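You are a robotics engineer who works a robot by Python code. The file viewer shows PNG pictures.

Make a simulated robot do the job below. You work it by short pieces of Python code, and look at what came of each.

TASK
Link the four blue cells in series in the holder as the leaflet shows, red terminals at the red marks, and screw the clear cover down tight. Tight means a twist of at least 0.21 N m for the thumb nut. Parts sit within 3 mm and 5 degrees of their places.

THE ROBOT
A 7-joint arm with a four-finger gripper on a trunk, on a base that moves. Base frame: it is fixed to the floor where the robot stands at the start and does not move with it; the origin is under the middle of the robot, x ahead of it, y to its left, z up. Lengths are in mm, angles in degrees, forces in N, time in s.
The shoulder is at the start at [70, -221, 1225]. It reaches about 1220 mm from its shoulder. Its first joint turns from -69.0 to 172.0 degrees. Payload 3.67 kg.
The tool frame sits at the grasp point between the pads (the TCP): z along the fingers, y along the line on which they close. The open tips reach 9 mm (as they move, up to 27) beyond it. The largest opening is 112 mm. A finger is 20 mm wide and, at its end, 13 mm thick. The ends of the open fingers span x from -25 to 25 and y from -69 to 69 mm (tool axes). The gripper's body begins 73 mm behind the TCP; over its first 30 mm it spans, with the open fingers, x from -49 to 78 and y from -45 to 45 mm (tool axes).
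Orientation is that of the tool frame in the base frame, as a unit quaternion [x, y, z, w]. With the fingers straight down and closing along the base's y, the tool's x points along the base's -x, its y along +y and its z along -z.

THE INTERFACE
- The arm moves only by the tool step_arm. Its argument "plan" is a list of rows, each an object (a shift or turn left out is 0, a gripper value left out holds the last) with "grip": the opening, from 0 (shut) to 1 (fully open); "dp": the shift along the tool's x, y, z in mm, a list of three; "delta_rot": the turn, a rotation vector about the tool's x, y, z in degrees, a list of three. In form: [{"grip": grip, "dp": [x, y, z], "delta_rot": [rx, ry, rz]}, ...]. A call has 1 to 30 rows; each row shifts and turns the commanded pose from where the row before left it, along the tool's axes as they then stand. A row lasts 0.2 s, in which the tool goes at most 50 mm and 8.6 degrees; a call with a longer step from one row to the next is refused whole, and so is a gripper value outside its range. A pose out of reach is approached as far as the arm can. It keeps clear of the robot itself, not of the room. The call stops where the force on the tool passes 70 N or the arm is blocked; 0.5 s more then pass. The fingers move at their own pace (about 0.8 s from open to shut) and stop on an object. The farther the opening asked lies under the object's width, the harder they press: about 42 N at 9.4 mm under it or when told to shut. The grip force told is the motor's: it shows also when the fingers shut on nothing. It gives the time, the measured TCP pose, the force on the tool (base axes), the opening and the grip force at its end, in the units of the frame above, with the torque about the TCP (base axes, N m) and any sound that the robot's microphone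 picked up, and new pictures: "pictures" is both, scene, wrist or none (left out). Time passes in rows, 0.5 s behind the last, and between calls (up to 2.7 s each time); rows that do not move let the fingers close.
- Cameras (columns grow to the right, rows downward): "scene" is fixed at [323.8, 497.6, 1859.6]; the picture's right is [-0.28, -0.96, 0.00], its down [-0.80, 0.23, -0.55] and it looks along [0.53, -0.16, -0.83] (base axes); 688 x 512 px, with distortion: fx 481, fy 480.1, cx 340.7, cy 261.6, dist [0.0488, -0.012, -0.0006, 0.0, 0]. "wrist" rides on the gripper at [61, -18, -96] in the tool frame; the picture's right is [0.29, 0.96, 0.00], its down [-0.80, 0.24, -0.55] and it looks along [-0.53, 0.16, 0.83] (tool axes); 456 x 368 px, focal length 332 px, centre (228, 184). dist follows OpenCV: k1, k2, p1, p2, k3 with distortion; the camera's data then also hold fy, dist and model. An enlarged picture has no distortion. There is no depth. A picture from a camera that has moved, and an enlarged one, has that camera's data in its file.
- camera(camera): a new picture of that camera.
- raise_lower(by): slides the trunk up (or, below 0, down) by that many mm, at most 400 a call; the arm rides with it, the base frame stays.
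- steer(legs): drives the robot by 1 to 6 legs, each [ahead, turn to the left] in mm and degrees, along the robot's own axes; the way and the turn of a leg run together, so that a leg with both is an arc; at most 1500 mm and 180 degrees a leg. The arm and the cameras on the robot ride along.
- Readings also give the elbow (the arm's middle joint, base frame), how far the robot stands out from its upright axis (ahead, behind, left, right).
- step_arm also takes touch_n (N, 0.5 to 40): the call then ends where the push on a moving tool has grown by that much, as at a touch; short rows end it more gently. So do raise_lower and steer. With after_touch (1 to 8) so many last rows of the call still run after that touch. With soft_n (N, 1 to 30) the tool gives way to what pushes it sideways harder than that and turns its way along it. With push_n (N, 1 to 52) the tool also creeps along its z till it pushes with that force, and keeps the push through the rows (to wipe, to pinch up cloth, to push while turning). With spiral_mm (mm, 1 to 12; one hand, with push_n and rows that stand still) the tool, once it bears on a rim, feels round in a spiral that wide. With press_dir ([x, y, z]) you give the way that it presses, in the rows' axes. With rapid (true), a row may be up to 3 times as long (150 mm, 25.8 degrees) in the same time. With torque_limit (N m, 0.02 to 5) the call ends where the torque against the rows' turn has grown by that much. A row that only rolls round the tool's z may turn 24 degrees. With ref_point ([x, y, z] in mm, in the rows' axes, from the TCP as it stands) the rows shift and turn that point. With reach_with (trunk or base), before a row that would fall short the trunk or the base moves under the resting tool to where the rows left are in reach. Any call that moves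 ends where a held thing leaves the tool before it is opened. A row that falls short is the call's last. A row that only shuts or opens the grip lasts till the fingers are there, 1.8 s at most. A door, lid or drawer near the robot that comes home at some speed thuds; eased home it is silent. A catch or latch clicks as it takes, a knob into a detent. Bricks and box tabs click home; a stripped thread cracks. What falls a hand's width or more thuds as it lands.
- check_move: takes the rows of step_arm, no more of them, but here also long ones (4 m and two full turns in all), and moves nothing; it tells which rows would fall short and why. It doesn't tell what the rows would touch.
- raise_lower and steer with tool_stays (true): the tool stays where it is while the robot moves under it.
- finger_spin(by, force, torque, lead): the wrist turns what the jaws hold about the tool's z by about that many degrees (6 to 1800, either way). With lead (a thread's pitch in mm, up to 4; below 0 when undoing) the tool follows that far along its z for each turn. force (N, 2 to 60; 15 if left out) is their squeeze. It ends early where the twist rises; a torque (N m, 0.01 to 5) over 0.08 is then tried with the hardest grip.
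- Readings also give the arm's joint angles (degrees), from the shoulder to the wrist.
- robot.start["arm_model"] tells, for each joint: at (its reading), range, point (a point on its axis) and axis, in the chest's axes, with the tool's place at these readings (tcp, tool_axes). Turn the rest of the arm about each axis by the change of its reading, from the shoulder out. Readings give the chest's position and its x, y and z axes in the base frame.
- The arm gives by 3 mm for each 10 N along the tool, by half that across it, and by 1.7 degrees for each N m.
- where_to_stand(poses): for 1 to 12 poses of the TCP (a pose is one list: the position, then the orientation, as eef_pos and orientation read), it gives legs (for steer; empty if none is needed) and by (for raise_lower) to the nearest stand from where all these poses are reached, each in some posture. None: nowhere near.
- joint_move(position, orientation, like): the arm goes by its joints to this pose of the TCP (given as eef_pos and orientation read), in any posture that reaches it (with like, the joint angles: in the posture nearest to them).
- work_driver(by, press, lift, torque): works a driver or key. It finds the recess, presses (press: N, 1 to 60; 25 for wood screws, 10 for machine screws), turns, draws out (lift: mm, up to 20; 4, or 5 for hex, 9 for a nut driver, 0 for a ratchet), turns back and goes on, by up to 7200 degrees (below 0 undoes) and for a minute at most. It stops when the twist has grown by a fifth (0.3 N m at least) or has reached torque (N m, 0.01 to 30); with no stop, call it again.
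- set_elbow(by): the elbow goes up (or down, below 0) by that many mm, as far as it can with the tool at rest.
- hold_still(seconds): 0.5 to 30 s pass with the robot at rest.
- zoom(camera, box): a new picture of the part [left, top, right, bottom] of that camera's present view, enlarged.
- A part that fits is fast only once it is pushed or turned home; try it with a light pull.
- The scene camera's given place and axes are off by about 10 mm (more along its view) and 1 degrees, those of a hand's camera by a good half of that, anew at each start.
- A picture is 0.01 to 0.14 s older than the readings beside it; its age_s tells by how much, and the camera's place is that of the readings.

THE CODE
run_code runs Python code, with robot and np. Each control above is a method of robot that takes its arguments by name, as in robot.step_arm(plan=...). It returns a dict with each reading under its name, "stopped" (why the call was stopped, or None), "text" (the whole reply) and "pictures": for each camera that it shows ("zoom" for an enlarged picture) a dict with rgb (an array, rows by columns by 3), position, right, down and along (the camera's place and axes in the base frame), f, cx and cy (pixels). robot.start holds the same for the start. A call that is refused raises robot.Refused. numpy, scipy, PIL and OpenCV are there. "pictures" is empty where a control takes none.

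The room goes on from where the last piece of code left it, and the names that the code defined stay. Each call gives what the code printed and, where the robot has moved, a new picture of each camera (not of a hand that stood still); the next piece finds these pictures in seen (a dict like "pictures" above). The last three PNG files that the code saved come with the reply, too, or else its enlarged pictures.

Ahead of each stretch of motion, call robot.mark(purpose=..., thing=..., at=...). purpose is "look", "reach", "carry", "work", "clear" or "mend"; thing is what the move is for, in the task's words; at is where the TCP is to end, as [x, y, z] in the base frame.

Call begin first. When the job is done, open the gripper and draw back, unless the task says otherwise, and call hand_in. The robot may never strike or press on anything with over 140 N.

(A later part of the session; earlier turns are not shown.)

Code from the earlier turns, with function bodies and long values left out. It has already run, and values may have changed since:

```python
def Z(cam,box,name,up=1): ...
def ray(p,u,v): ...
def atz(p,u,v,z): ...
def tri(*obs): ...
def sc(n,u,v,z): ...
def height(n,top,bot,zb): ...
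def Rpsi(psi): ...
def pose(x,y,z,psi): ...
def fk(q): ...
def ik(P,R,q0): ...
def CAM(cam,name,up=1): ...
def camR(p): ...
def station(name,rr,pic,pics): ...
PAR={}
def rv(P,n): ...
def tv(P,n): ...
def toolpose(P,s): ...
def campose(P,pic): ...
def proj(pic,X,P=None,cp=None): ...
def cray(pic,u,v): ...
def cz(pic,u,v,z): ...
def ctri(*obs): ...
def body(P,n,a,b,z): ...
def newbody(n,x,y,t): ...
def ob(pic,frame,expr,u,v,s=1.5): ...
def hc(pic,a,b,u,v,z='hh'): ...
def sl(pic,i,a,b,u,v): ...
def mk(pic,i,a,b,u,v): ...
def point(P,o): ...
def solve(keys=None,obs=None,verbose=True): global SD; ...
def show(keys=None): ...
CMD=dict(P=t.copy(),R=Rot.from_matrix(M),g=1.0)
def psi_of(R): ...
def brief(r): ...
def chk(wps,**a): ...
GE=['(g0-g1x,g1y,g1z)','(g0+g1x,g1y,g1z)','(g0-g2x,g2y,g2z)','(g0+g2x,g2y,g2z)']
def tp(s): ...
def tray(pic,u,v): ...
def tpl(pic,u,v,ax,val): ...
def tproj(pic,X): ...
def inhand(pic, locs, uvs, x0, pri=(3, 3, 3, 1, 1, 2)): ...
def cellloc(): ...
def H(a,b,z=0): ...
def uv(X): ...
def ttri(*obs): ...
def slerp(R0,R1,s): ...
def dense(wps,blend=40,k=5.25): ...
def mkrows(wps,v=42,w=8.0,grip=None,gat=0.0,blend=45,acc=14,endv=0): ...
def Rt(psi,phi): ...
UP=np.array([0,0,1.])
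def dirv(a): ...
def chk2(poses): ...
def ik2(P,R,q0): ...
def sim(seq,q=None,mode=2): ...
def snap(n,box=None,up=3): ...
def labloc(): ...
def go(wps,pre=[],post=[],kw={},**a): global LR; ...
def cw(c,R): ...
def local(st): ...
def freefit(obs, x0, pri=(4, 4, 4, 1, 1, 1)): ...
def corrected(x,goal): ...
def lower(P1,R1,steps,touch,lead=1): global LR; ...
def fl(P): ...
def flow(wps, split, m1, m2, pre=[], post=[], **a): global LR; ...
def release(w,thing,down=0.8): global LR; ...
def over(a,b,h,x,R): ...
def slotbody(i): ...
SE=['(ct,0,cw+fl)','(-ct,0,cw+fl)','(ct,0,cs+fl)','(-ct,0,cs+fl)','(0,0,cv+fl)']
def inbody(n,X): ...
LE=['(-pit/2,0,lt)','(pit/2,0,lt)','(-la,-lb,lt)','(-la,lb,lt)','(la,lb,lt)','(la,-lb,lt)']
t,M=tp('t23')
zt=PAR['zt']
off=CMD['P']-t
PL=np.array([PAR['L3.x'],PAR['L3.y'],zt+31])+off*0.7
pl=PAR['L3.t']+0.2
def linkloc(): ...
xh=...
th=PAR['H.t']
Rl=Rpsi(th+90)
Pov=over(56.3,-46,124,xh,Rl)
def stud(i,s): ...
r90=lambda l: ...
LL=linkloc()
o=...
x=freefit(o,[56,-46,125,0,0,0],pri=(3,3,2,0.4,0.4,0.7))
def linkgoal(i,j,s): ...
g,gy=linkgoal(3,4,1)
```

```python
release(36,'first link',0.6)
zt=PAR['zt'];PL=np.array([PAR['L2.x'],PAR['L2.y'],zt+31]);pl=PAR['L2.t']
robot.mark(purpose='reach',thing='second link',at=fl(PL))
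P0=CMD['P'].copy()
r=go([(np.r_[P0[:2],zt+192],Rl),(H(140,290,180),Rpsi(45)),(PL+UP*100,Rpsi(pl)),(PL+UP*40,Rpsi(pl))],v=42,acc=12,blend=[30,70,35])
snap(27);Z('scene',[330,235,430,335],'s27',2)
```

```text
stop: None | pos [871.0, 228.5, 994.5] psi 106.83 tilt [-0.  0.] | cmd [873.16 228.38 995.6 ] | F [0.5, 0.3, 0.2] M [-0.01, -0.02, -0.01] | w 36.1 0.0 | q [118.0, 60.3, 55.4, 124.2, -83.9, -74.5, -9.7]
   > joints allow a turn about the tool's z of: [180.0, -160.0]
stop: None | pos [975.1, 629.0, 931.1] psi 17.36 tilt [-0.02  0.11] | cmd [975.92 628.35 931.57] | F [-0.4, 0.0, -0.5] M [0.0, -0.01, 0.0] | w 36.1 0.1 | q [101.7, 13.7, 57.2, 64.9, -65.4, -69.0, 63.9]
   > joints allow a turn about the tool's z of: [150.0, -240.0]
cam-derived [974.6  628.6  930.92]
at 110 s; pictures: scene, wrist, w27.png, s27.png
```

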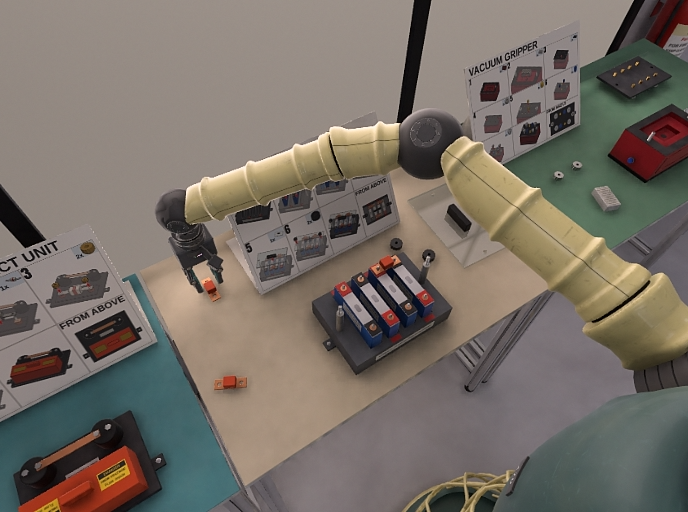

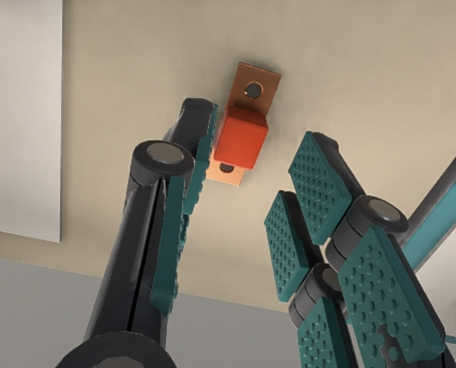

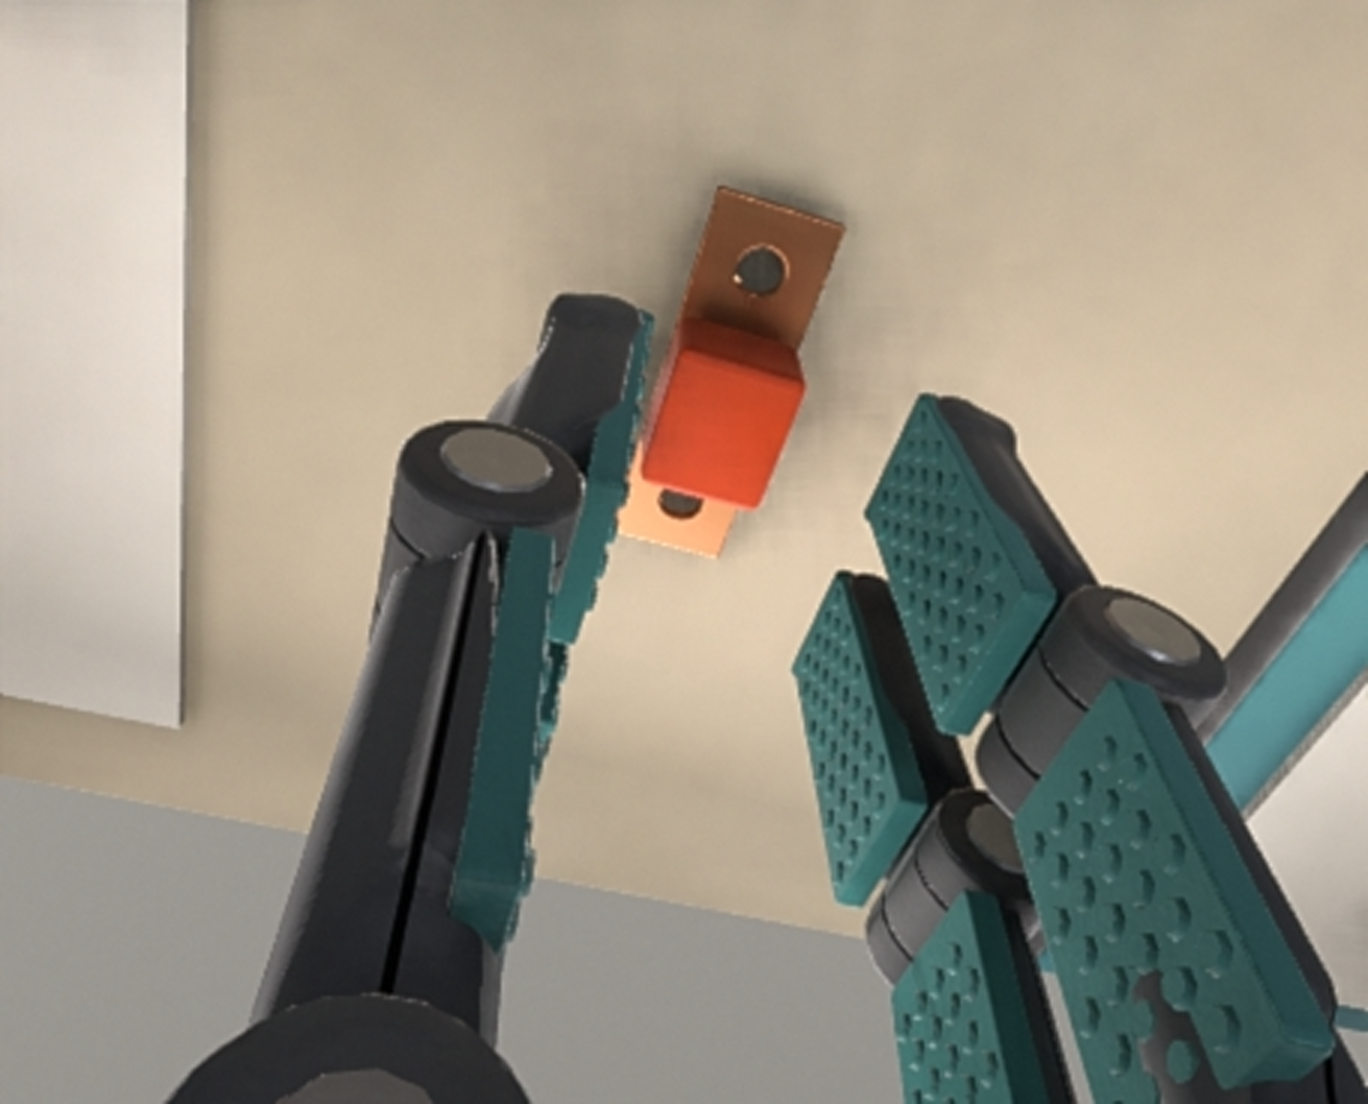

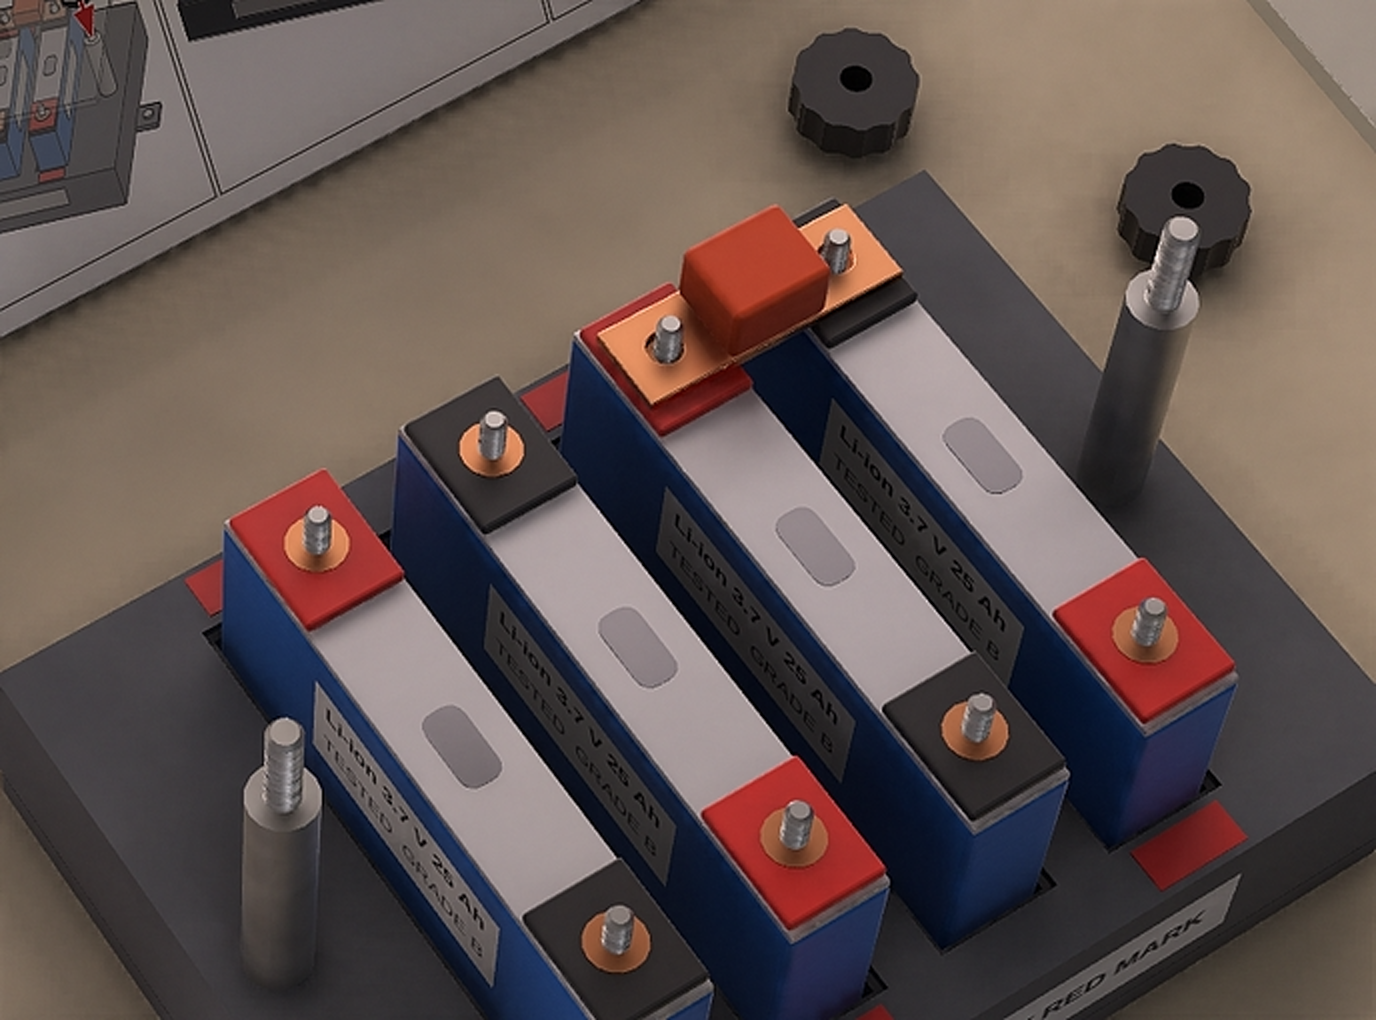

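```python
for e,q in zip(LE,[(762,270),(681,500),(719,187),(845,226),(719,558)]): ob('w27','L2',e,*q)
ob('s27','S4',SE[2],840,237)
solve();t,M=tp('t27')
zt=PAR['zt'];off=CMD['P']-t
PL=np.array([PAR['L2.x'],PAR['L2.y'],zt+31])+off*0.7;pl=PAR['L2.t']
r=go([(PL,Rpsi(pl))],v=20,acc=8,post=[dict(grip=12.2/112),{},{}])
assert r['gripper_force']>28 and r['gripper_width']>19
g,gy=linkgoal(1,2,1);print(g,gy);xh=np.array([0,0,28.5]);Pov=over(*g,123,xh,Rl)
robot.mark(purpose='carry',thing='second link',at=fl(Pov-UP*17))
r=go([(H(270,306,110),Rpsi(pl)),(H(135,285,165),Rpsi(55)),(Pov+UP*28,Rl),(Pov,Rl)],v=38,acc=10,blend=[45,60,25])
snap(28,[300,240,400,340]);Z('wrist',[170,60,330,250],'w28a',3)
```

```text
rms 0.6
  out s9 U (cs-45.3,0,74+ct) [1.5 6.8]
t27 [975.05 628.54 930.72] psi 17.37 tilt [-0.03  0.16] cmd [975.92 628.35 931.57] 17.34
stop: None | pos [975.0, 628.8, 891.8] psi 17.36 tilt [-0.03  0.23] | cmd [976.46 628.28 892.18] | F [0.4, -0.3, 0.8] M [0.0, -0.01, -0.01] | w 22.3 37.1 | q [99.2, 13.2, 56.6, 63.9, -66.5, -67.0, 63.8]
   > mean force: [0.22, 0.06, 0.26]
   > joints allow a turn about the tool's z of: [150.0, -230.0]
[56.52 45.82] -0.297432464392561
stop: None | pos [844.0, 314.5, 1012.1] psi 107.66 tilt [-0.02 -0.41] | cmd [ 845.3   314.6  1012.09] | F [-0.1, 0.1, -0.8] M [0.0, -0.03, -0.01] | w 22.3 38.0 | q [116.7, 49.5, 58.5, 120.4, -80.1, -72.2, -5.0]
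   > joints allow a turn about the tool's z of: [180.0, -160.0]
cam-derived [ 843.32  314.65 1013.55]
at 116 s; pictures: scene, wrist, w28.png, s28.png, w28a.png
```

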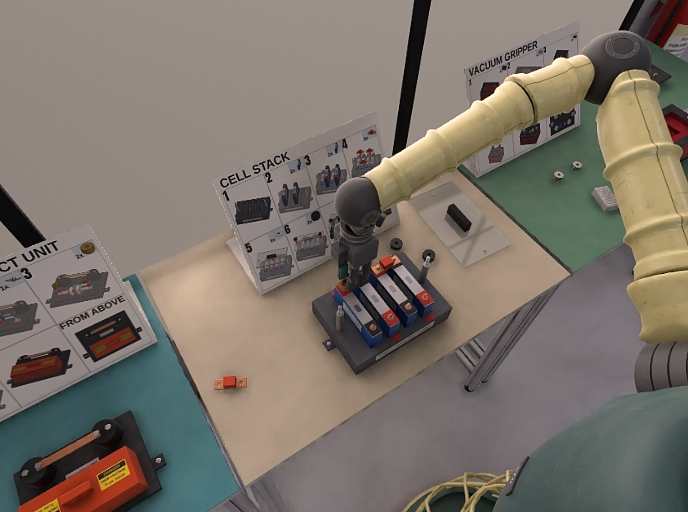

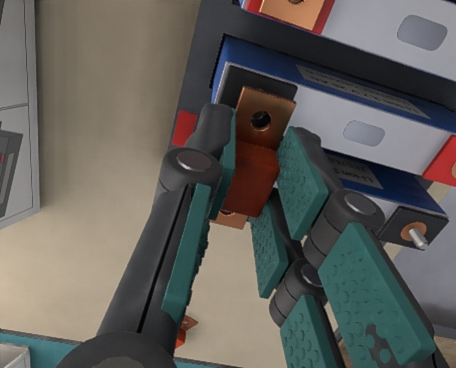

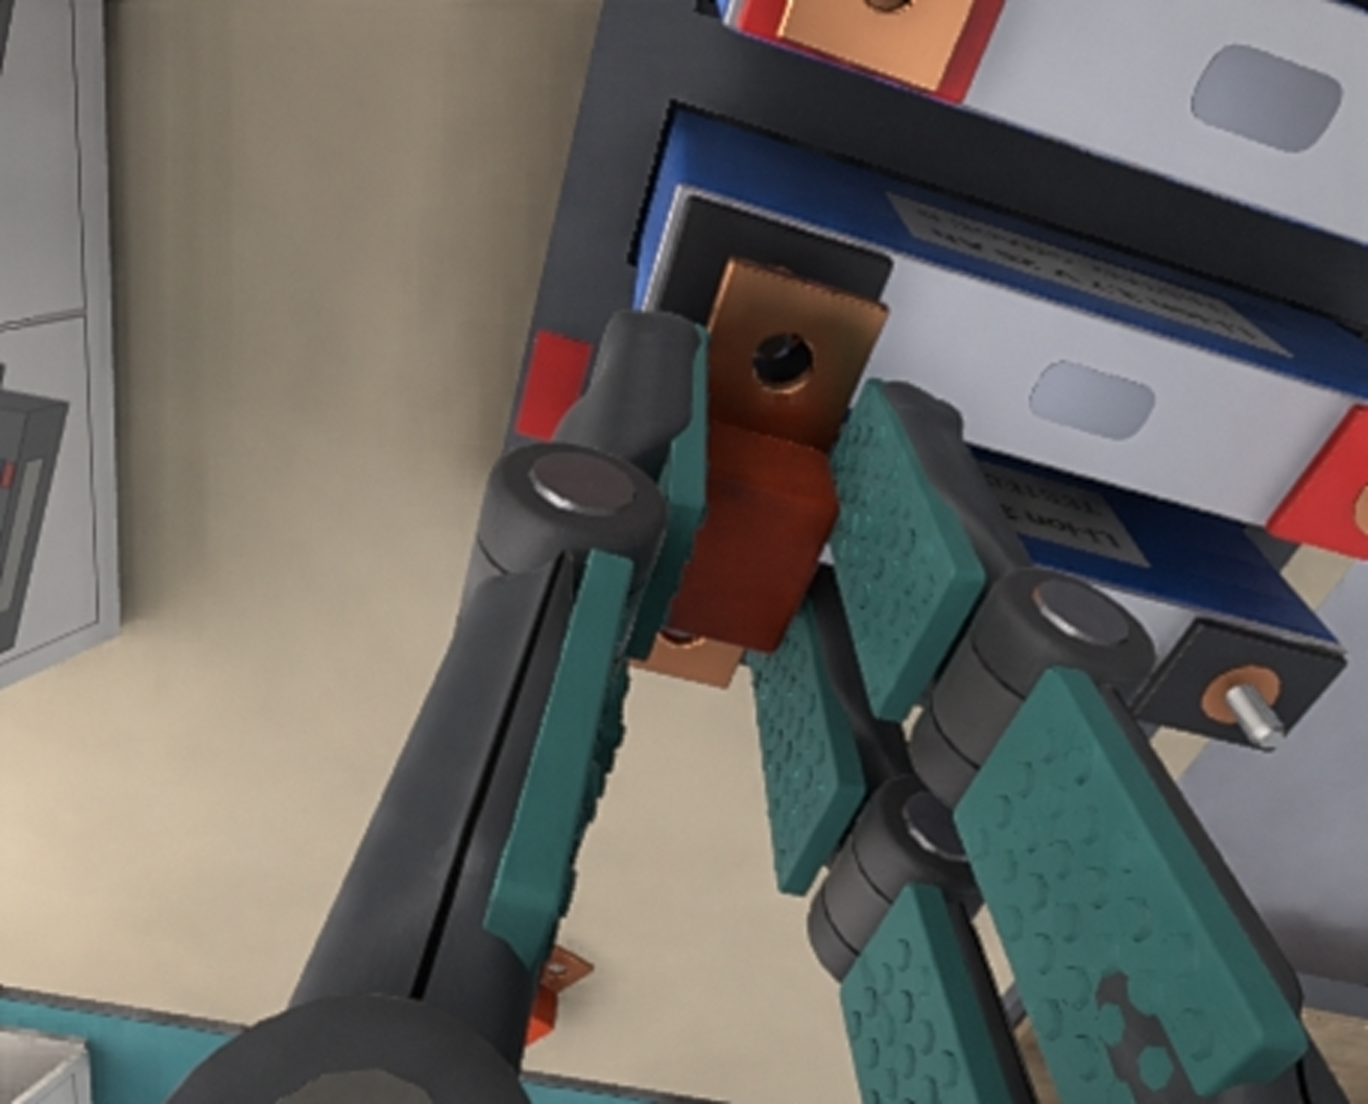

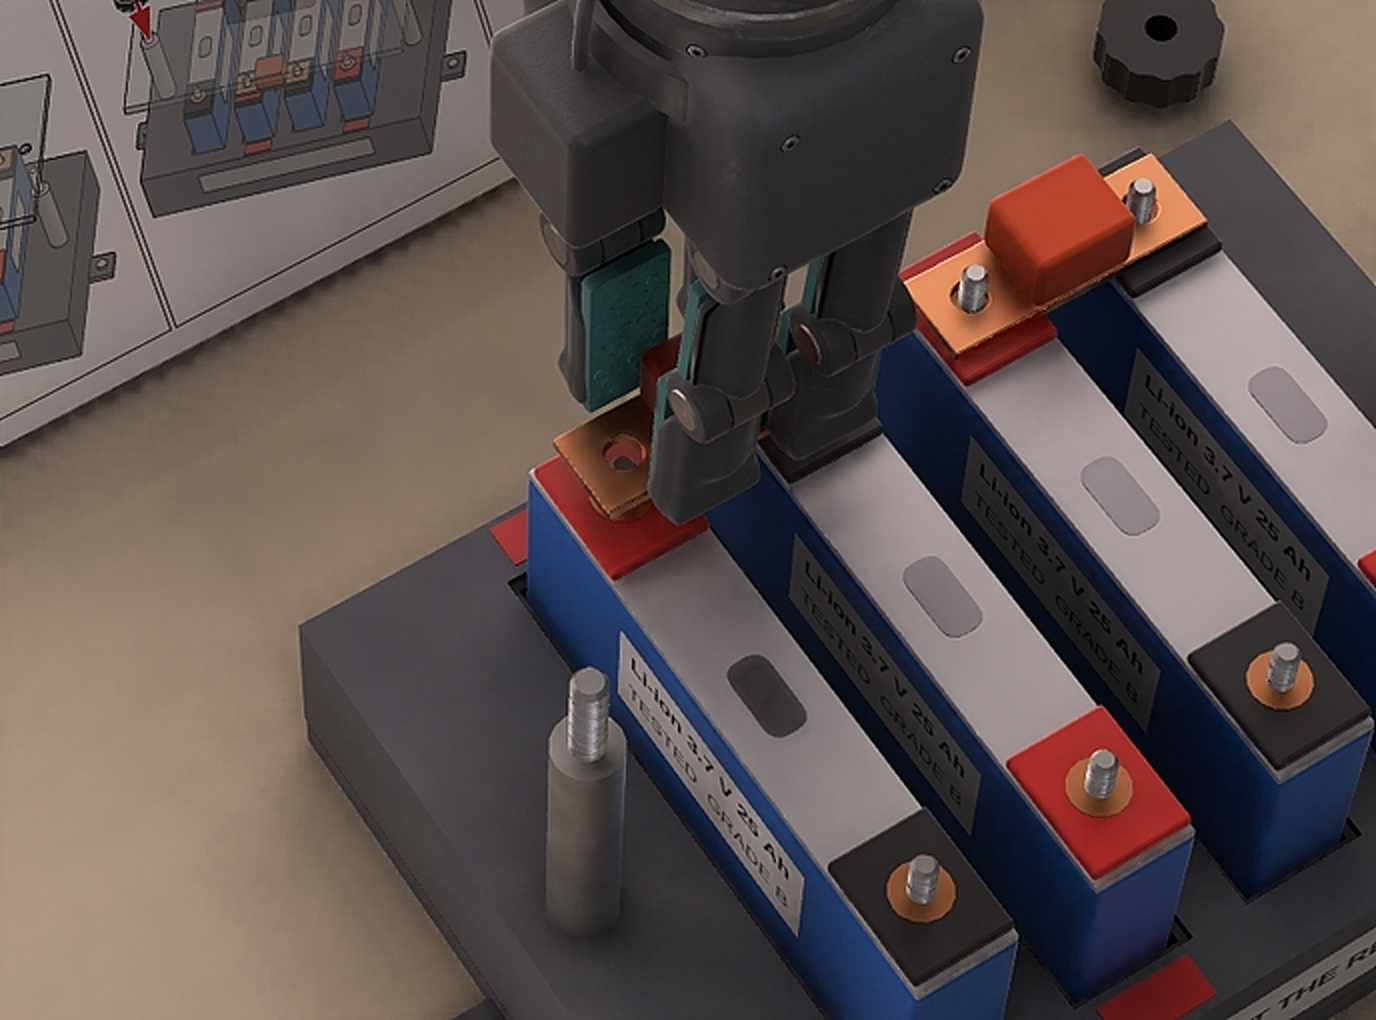

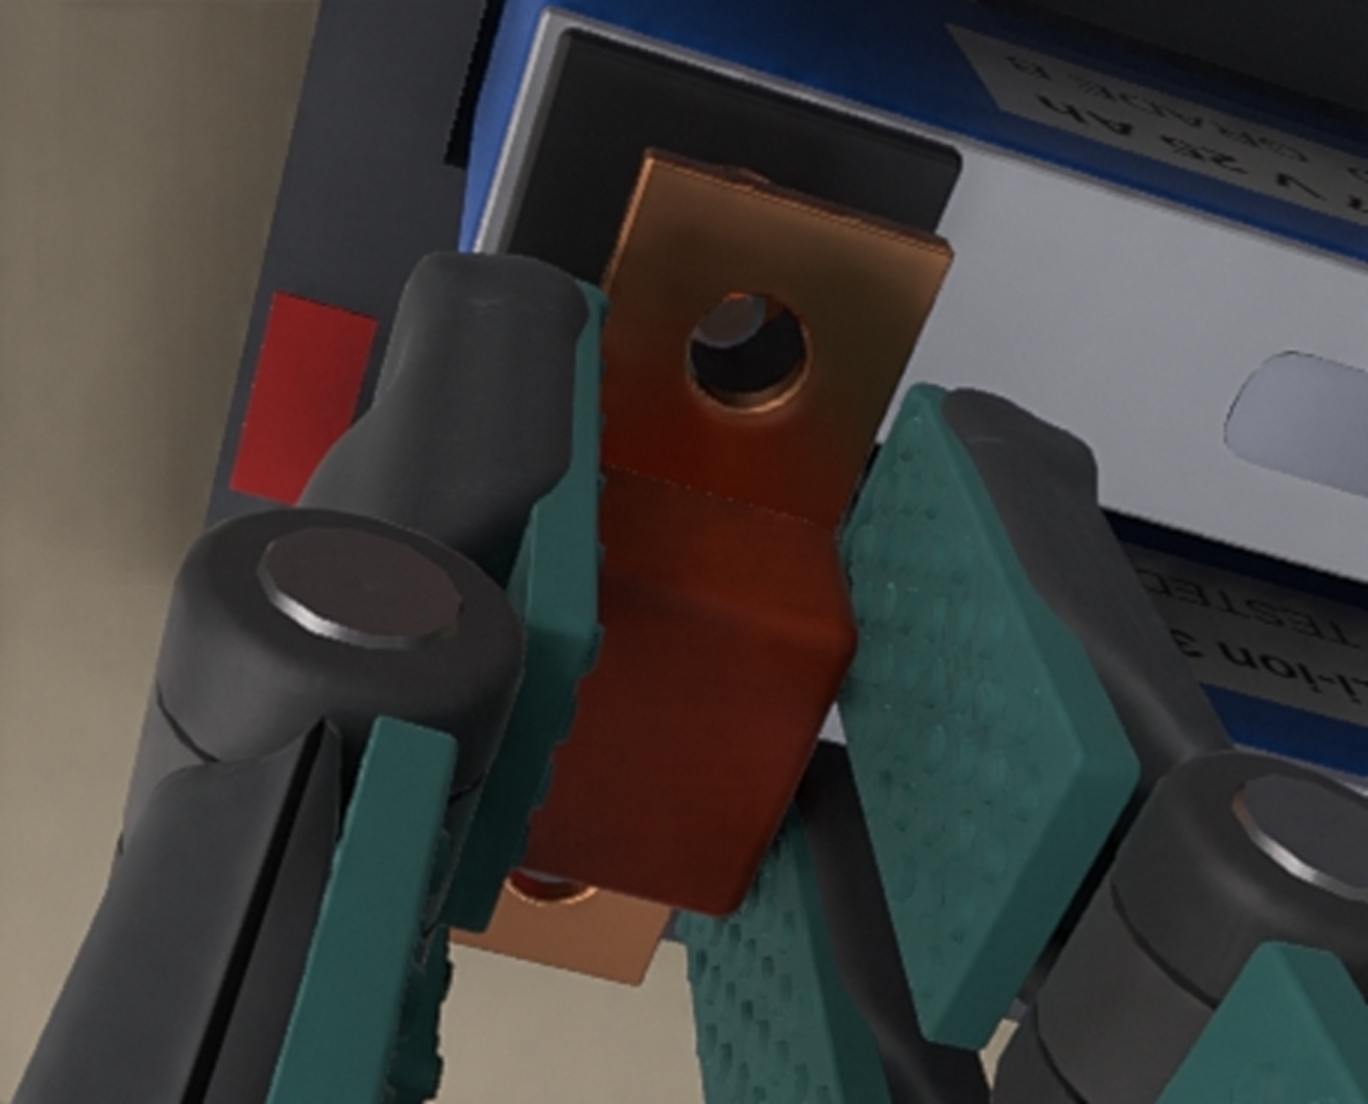

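```python
ob('w28','S2',SE[4],1092,400);ob('w28a','S2',SE[2],724,320,s=3);ob('w28','S1',SE[1],1242,695);ob('w28','S3',SE[4],1266,98,s=3)
sl('w28',2,1,-1,672,99);sl('w28',2,1,1,627,262);mk('w28',1,1,-1,538,332);mk('w28',1,0,-1,592,344);mk('w28',1,1,1,515,434)
for e,q in zip(GE,[(790,143),(962,53),(777,274),(942,187)]): ob('s28','T',e,*q)
solve();tp('t28')
LL=linkloc()
print('first link');freefit([('s27',r90(LL[5]),(596,333),2),('s27',r90(LL[4]),(653,403),2),('s27',r90(LL[3]),(903,268),2),('s27',r90(LL[2]),(844,202),2),('w28',r90(LL[5]),(781,37),2),('w28',r90(LL[4]),(937,92),2)],[56,-46,107,0,0,0],pri=(3,3,3,1,1,2))
o=[('w28',r90(LL[i]),q,1.5) for i,q in zip((0,2,3,4),[(783,363),(732,260),(889,309),(727,688)])]+[('s28',r90(LL[1]),(624,453),1.5),('s28',r90(LL[5]),(552,440),2),('s28',r90(LL[4]),(607,511),2)]
x=freefit(o,[56,46,124,0,0,0],pri=(3,3,2,0.4,0.4,0.7))
g,gy=linkgoal(1,2,1);print(g,gy)
if np.abs(x[:2]-g).max()<2.5:
    x[3:5]*=0.5;x[5]-=gy
    P1,R1_=corrected(x,[*g,121])
    r=lower(P1,R1_,[2.5,2.5,3,3,2,1.5,1.5,1.5,1.5],5)
    snap(29,[300,240,400,340],up=2)
```

```text
rms 0.61
  out s9 U (cs-45.3,0,74+ct) [1.5 6.8]
t28 [ 844.42  313.78 1011.86] psi 107.62 tilt [-0.12 -0.38] cmd [ 845.3   314.6  1012.09] 107.85
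first link
pose a,b,h,ra,rb,rz [ 56.12 -45.9  107.68   0.09   0.12  -0.34] sd [0.21 0.14 0.41 0.58 0.88 0.34] 
 res [ 0.7  0.2  0.3  0.2 -0.4  0.3  0.4 -0.4 -0.9  0.1  0.4  0.1]
pose a,b,h,ra,rb,rz [ 55.52  45.97 122.55   0.17   0.07  -0.34] sd [0.11 0.13 0.29 0.33 0.39 0.19] 
 res [-0.2 -0.9 -0.6  0.8  0.6  0.5 -0.3 -0.1 -0.1 -0.2  0.7 -0.7  0.7  1. ]
[56.53 45.96] -0.2613505792446196
stop: stopped in row 10: the force on the tool changed by as much as was asked; the commanded pose now lies on the row's line, as far along as the tool got | pos [844.5, 314.5, 996.6] psi 107.66 tilt [ 0.35 -0.11] | cmd [846.24 314.93 996.6 ] | F [-0.4, -1.0, 1.4] M [-0.05, -0.01, 0.0] | w 22.3 38.2 | q [115.4, 49.2, 58.0, 120.4, -81.9, -71.4, -4.3]
   > joints allow a turn about the tool's z of: [180.0, -160.0]
   > stopped in row 10: the force on the tool changed by as much as was asked; the commanded pose now lies on the row's line, as far along as the tool got
cam-derived [844.86 315.14 997.02]
at 119 s; pictures: scene, wrist, w29.png, s29.png
```

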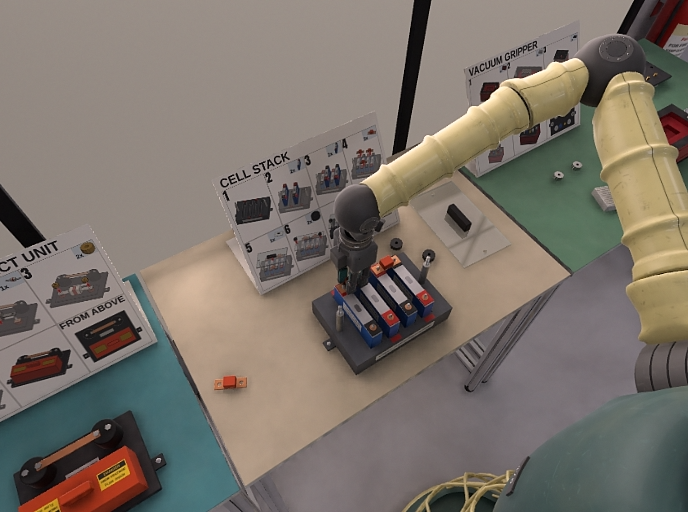

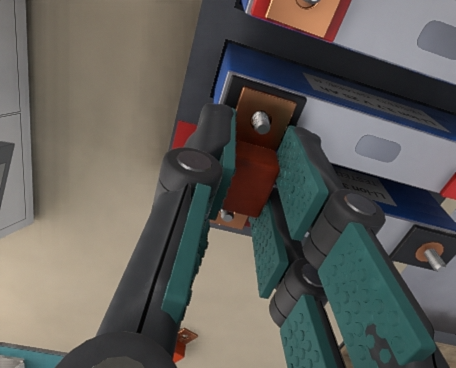

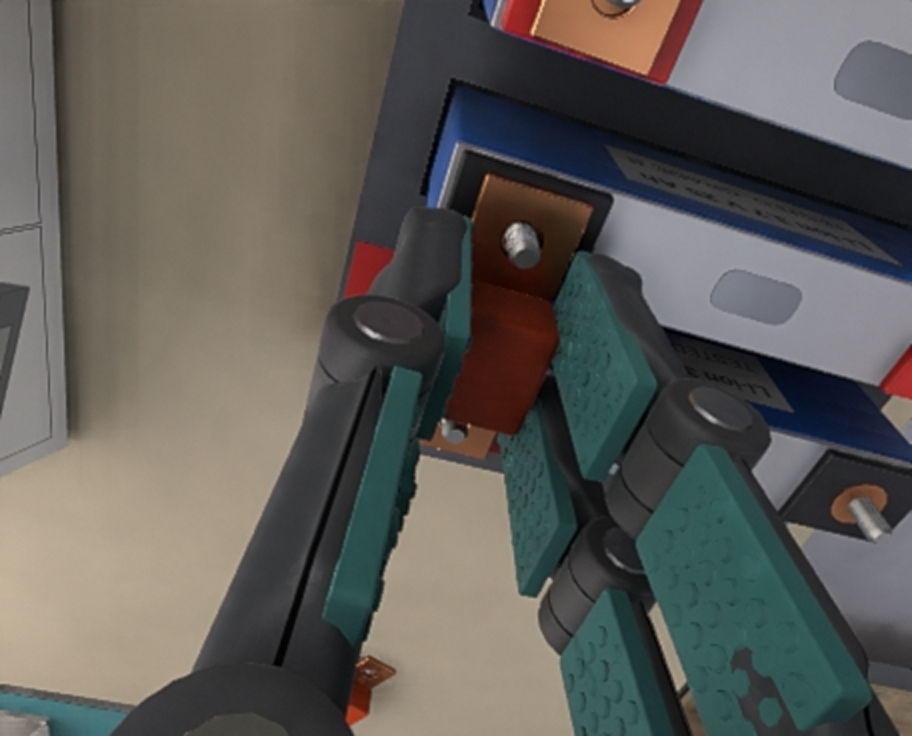

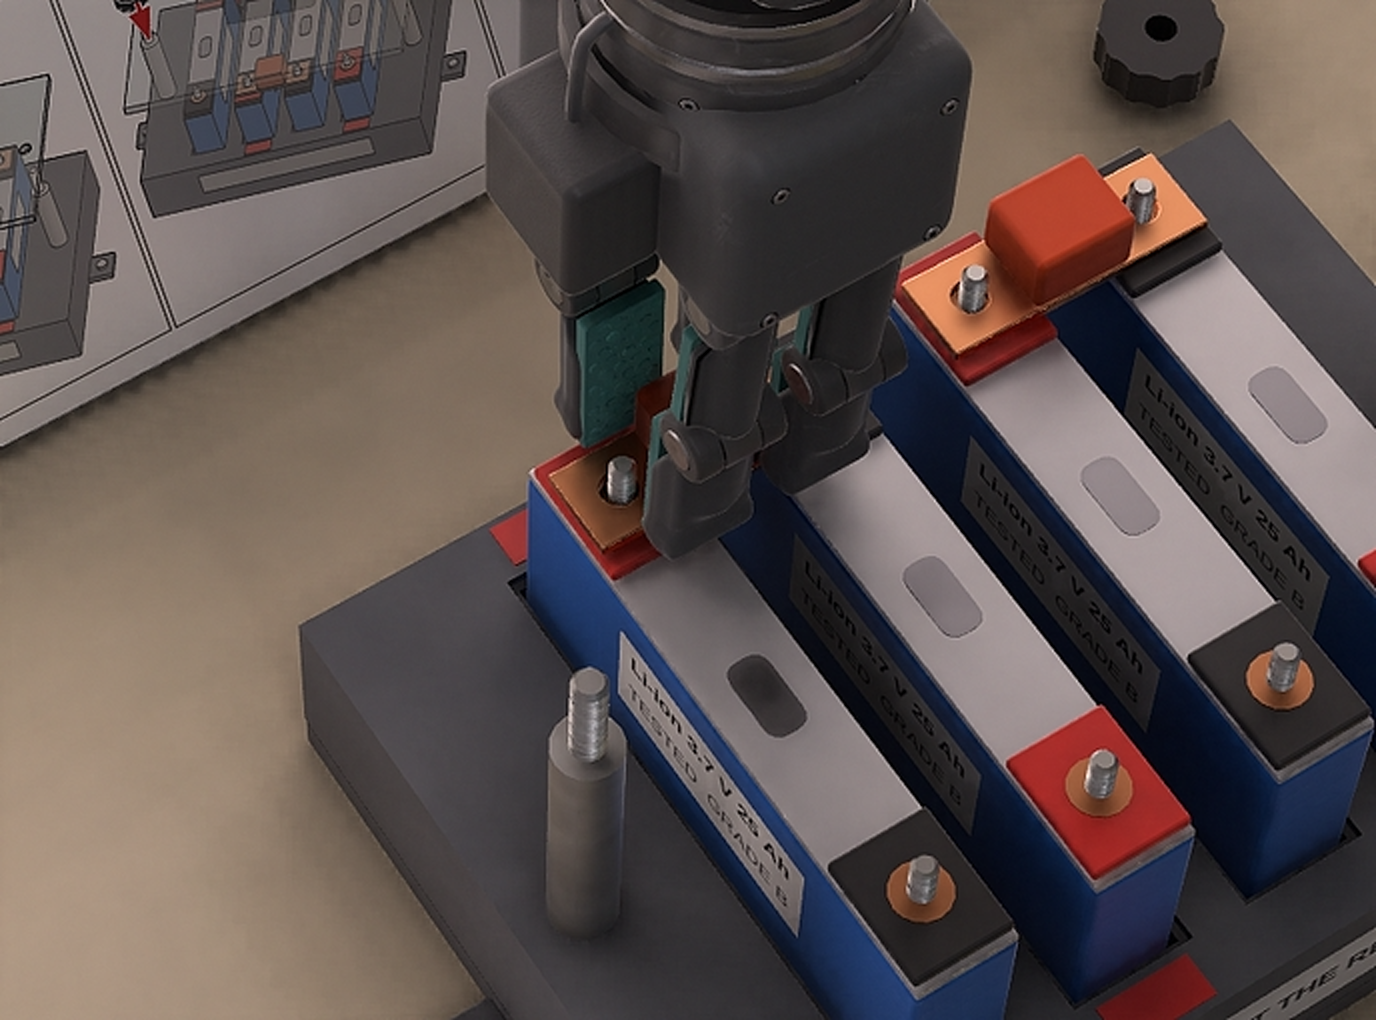

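```python
release(36,'second link',0)
zt=PAR['zt'];PL=np.array([PAR['L1.x'],PAR['L1.y'],zt+31]);pl=PAR['L1.t']
robot.mark(purpose='reach',thing='third link',at=fl(PL))
P0=CMD['P'].copy()
r=go([(np.r_[P0[:2],zt+190],Rl),(PL+UP*135,Rpsi(pl)),(PL+UP*35,Rpsi(pl))],v=42,acc=12,blend=[28,70])
snap(30)
```

```text
stop: None | pos [845.0, 314.2, 996.2] psi 107.66 tilt [ 0.35 -0.11] | cmd [846.24 314.93 996.6 ] | F [0.5, 0.1, 0.4] M [-0.01, 0.02, 0.02] | w 35.9 0.0 | q [115.4, 49.2, 58.0, 120.4, -81.9, -71.4, -4.4]
   > mean force: [-0.11, 0.23, 0.03]
   > joints allow a turn about the tool's z of: [180.0, -160.0]
stop: None | pos [727.4, 613.8, 925.8] psi 80.18 tilt [-0.19 -0.31] | cmd [729.07 614.09 926.66] | F [-0.3, -0.5, -0.7] M [0.02, 0.01, -0.04] | w 35.9 0.1 | q [105.3, 12.2, 61.3, 93.6, -75.2, -64.3, 32.2]
   > joints allow a turn about the tool's z of: [180.0, -200.0]
cam-derived [728.12 614.52 926.18]
at 123 s; pictures: scene, wrist, w30.png
```

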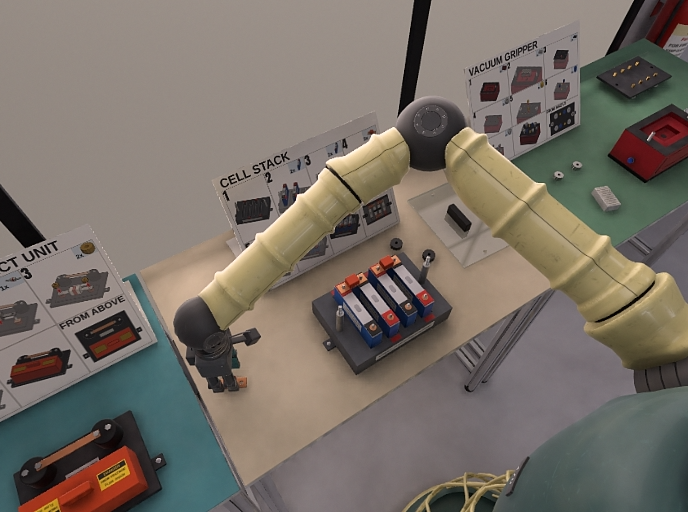

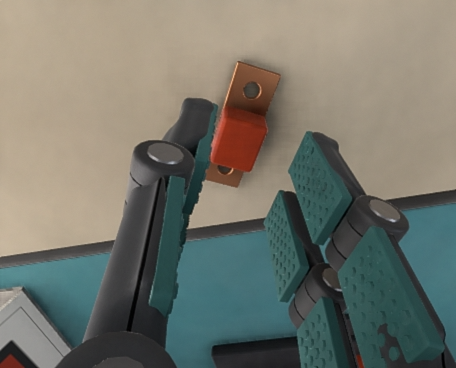

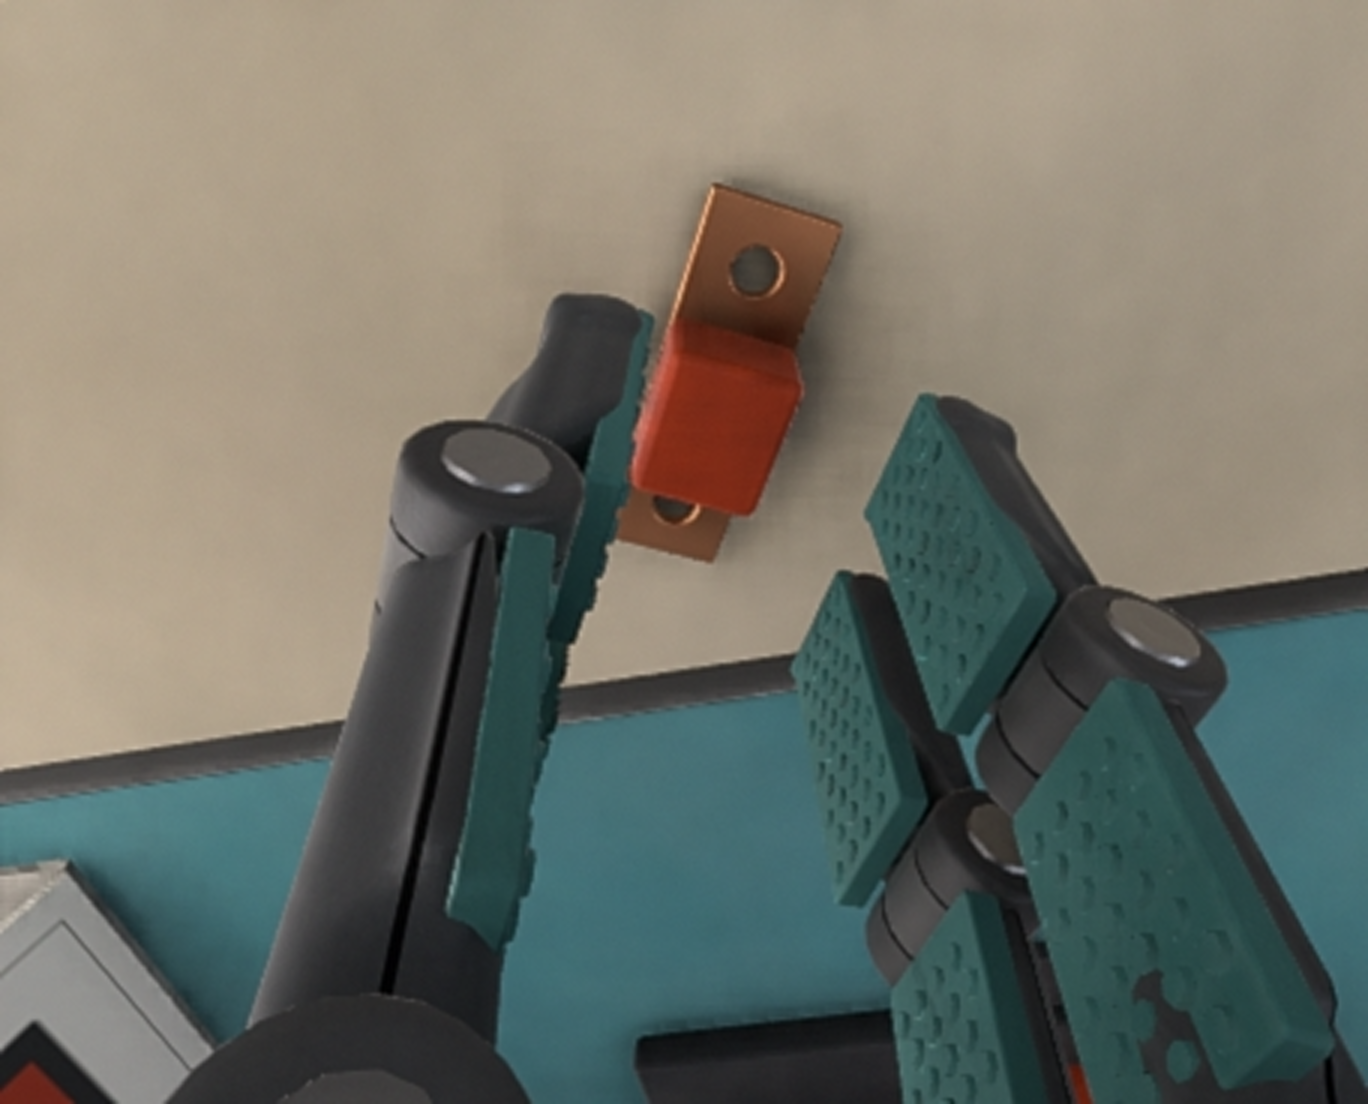

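```python
for e,q in zip(LE,[(756,271),(676,505),(712,184),(842,225),(712,564)]): ob('w30','L1',e,*q)
solve();t,M=tp('t30')
zt=PAR['zt'];off=CMD['P']-t
PL=np.array([PAR['L1.x'],PAR['L1.y'],zt+31])+off*0.7;pl=PAR['L1.t']
r=go([(PL,Rpsi(pl))],v=20,acc=8,post=[dict(grip=12.2/112),{},{}])
assert r['gripper_force']>28 and r['gripper_width']>19
g,gy=linkgoal(2,3,-1);print(g,gy);xh=np.array([-0.3,0,28.5]);Pov=over(*g,123,xh,Rl)
robot.mark(purpose='carry',thing='third link',at=fl(Pov-UP*16))
r=go([(H(32,360,140),Rpsi(pl)),(H(-60,190,180),Rl),(Pov+UP*28,Rl),(Pov,Rl)],v=38,acc=10,blend=[60,60,25])
snap(31,[340,265,440,365]);Z('wrist',[170,60,330,250],'w31a',3)
```

```text
rms 0.6
  out s9 U (cs-45.3,0,74+ct) [1.5 6.8]
t30 [727.38 614.33 926.06] psi 80.17 tilt [-0.19 -0.21] cmd [729.07 614.09 926.66] 80.17
stop: None | pos [730.0, 613.6, 892.1] psi 80.18 tilt [-0.19 -0.31] | cmd [730.32 613.89 892.07] | F [-1.1, 0.1, -0.7] M [-0.02, 0.0, -0.01] | w 22.1 37.5 | q [103.1, 11.6, 60.0, 92.7, -77.1, -62.4, 32.6]
   > mean force: [0.25, 0.03, -0.05]
   > joints allow a turn about the tool's z of: [180.0, -200.0]
[-55.58   0.43] -0.098068693752628
stop: None | pos [751.4, 235.5, 1012.4] psi 107.57 tilt [-0.  0.] | cmd [ 752.56  236.79 1012.15] | F [-0.6, -0.9, -1.2] M [-0.02, 0.02, -0.01] | w 22.1 37.4 | q [121.5, 55.3, 55.5, 136.4, -83.4, -72.3, 5.4]
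   > joints allow a turn about the tool's z of: [170.0, -170.0]
cam-derived [ 751.26  235.88 1013.63]
at 128 s; pictures: scene, wrist, w31.png, s31.png, w31a.png
```

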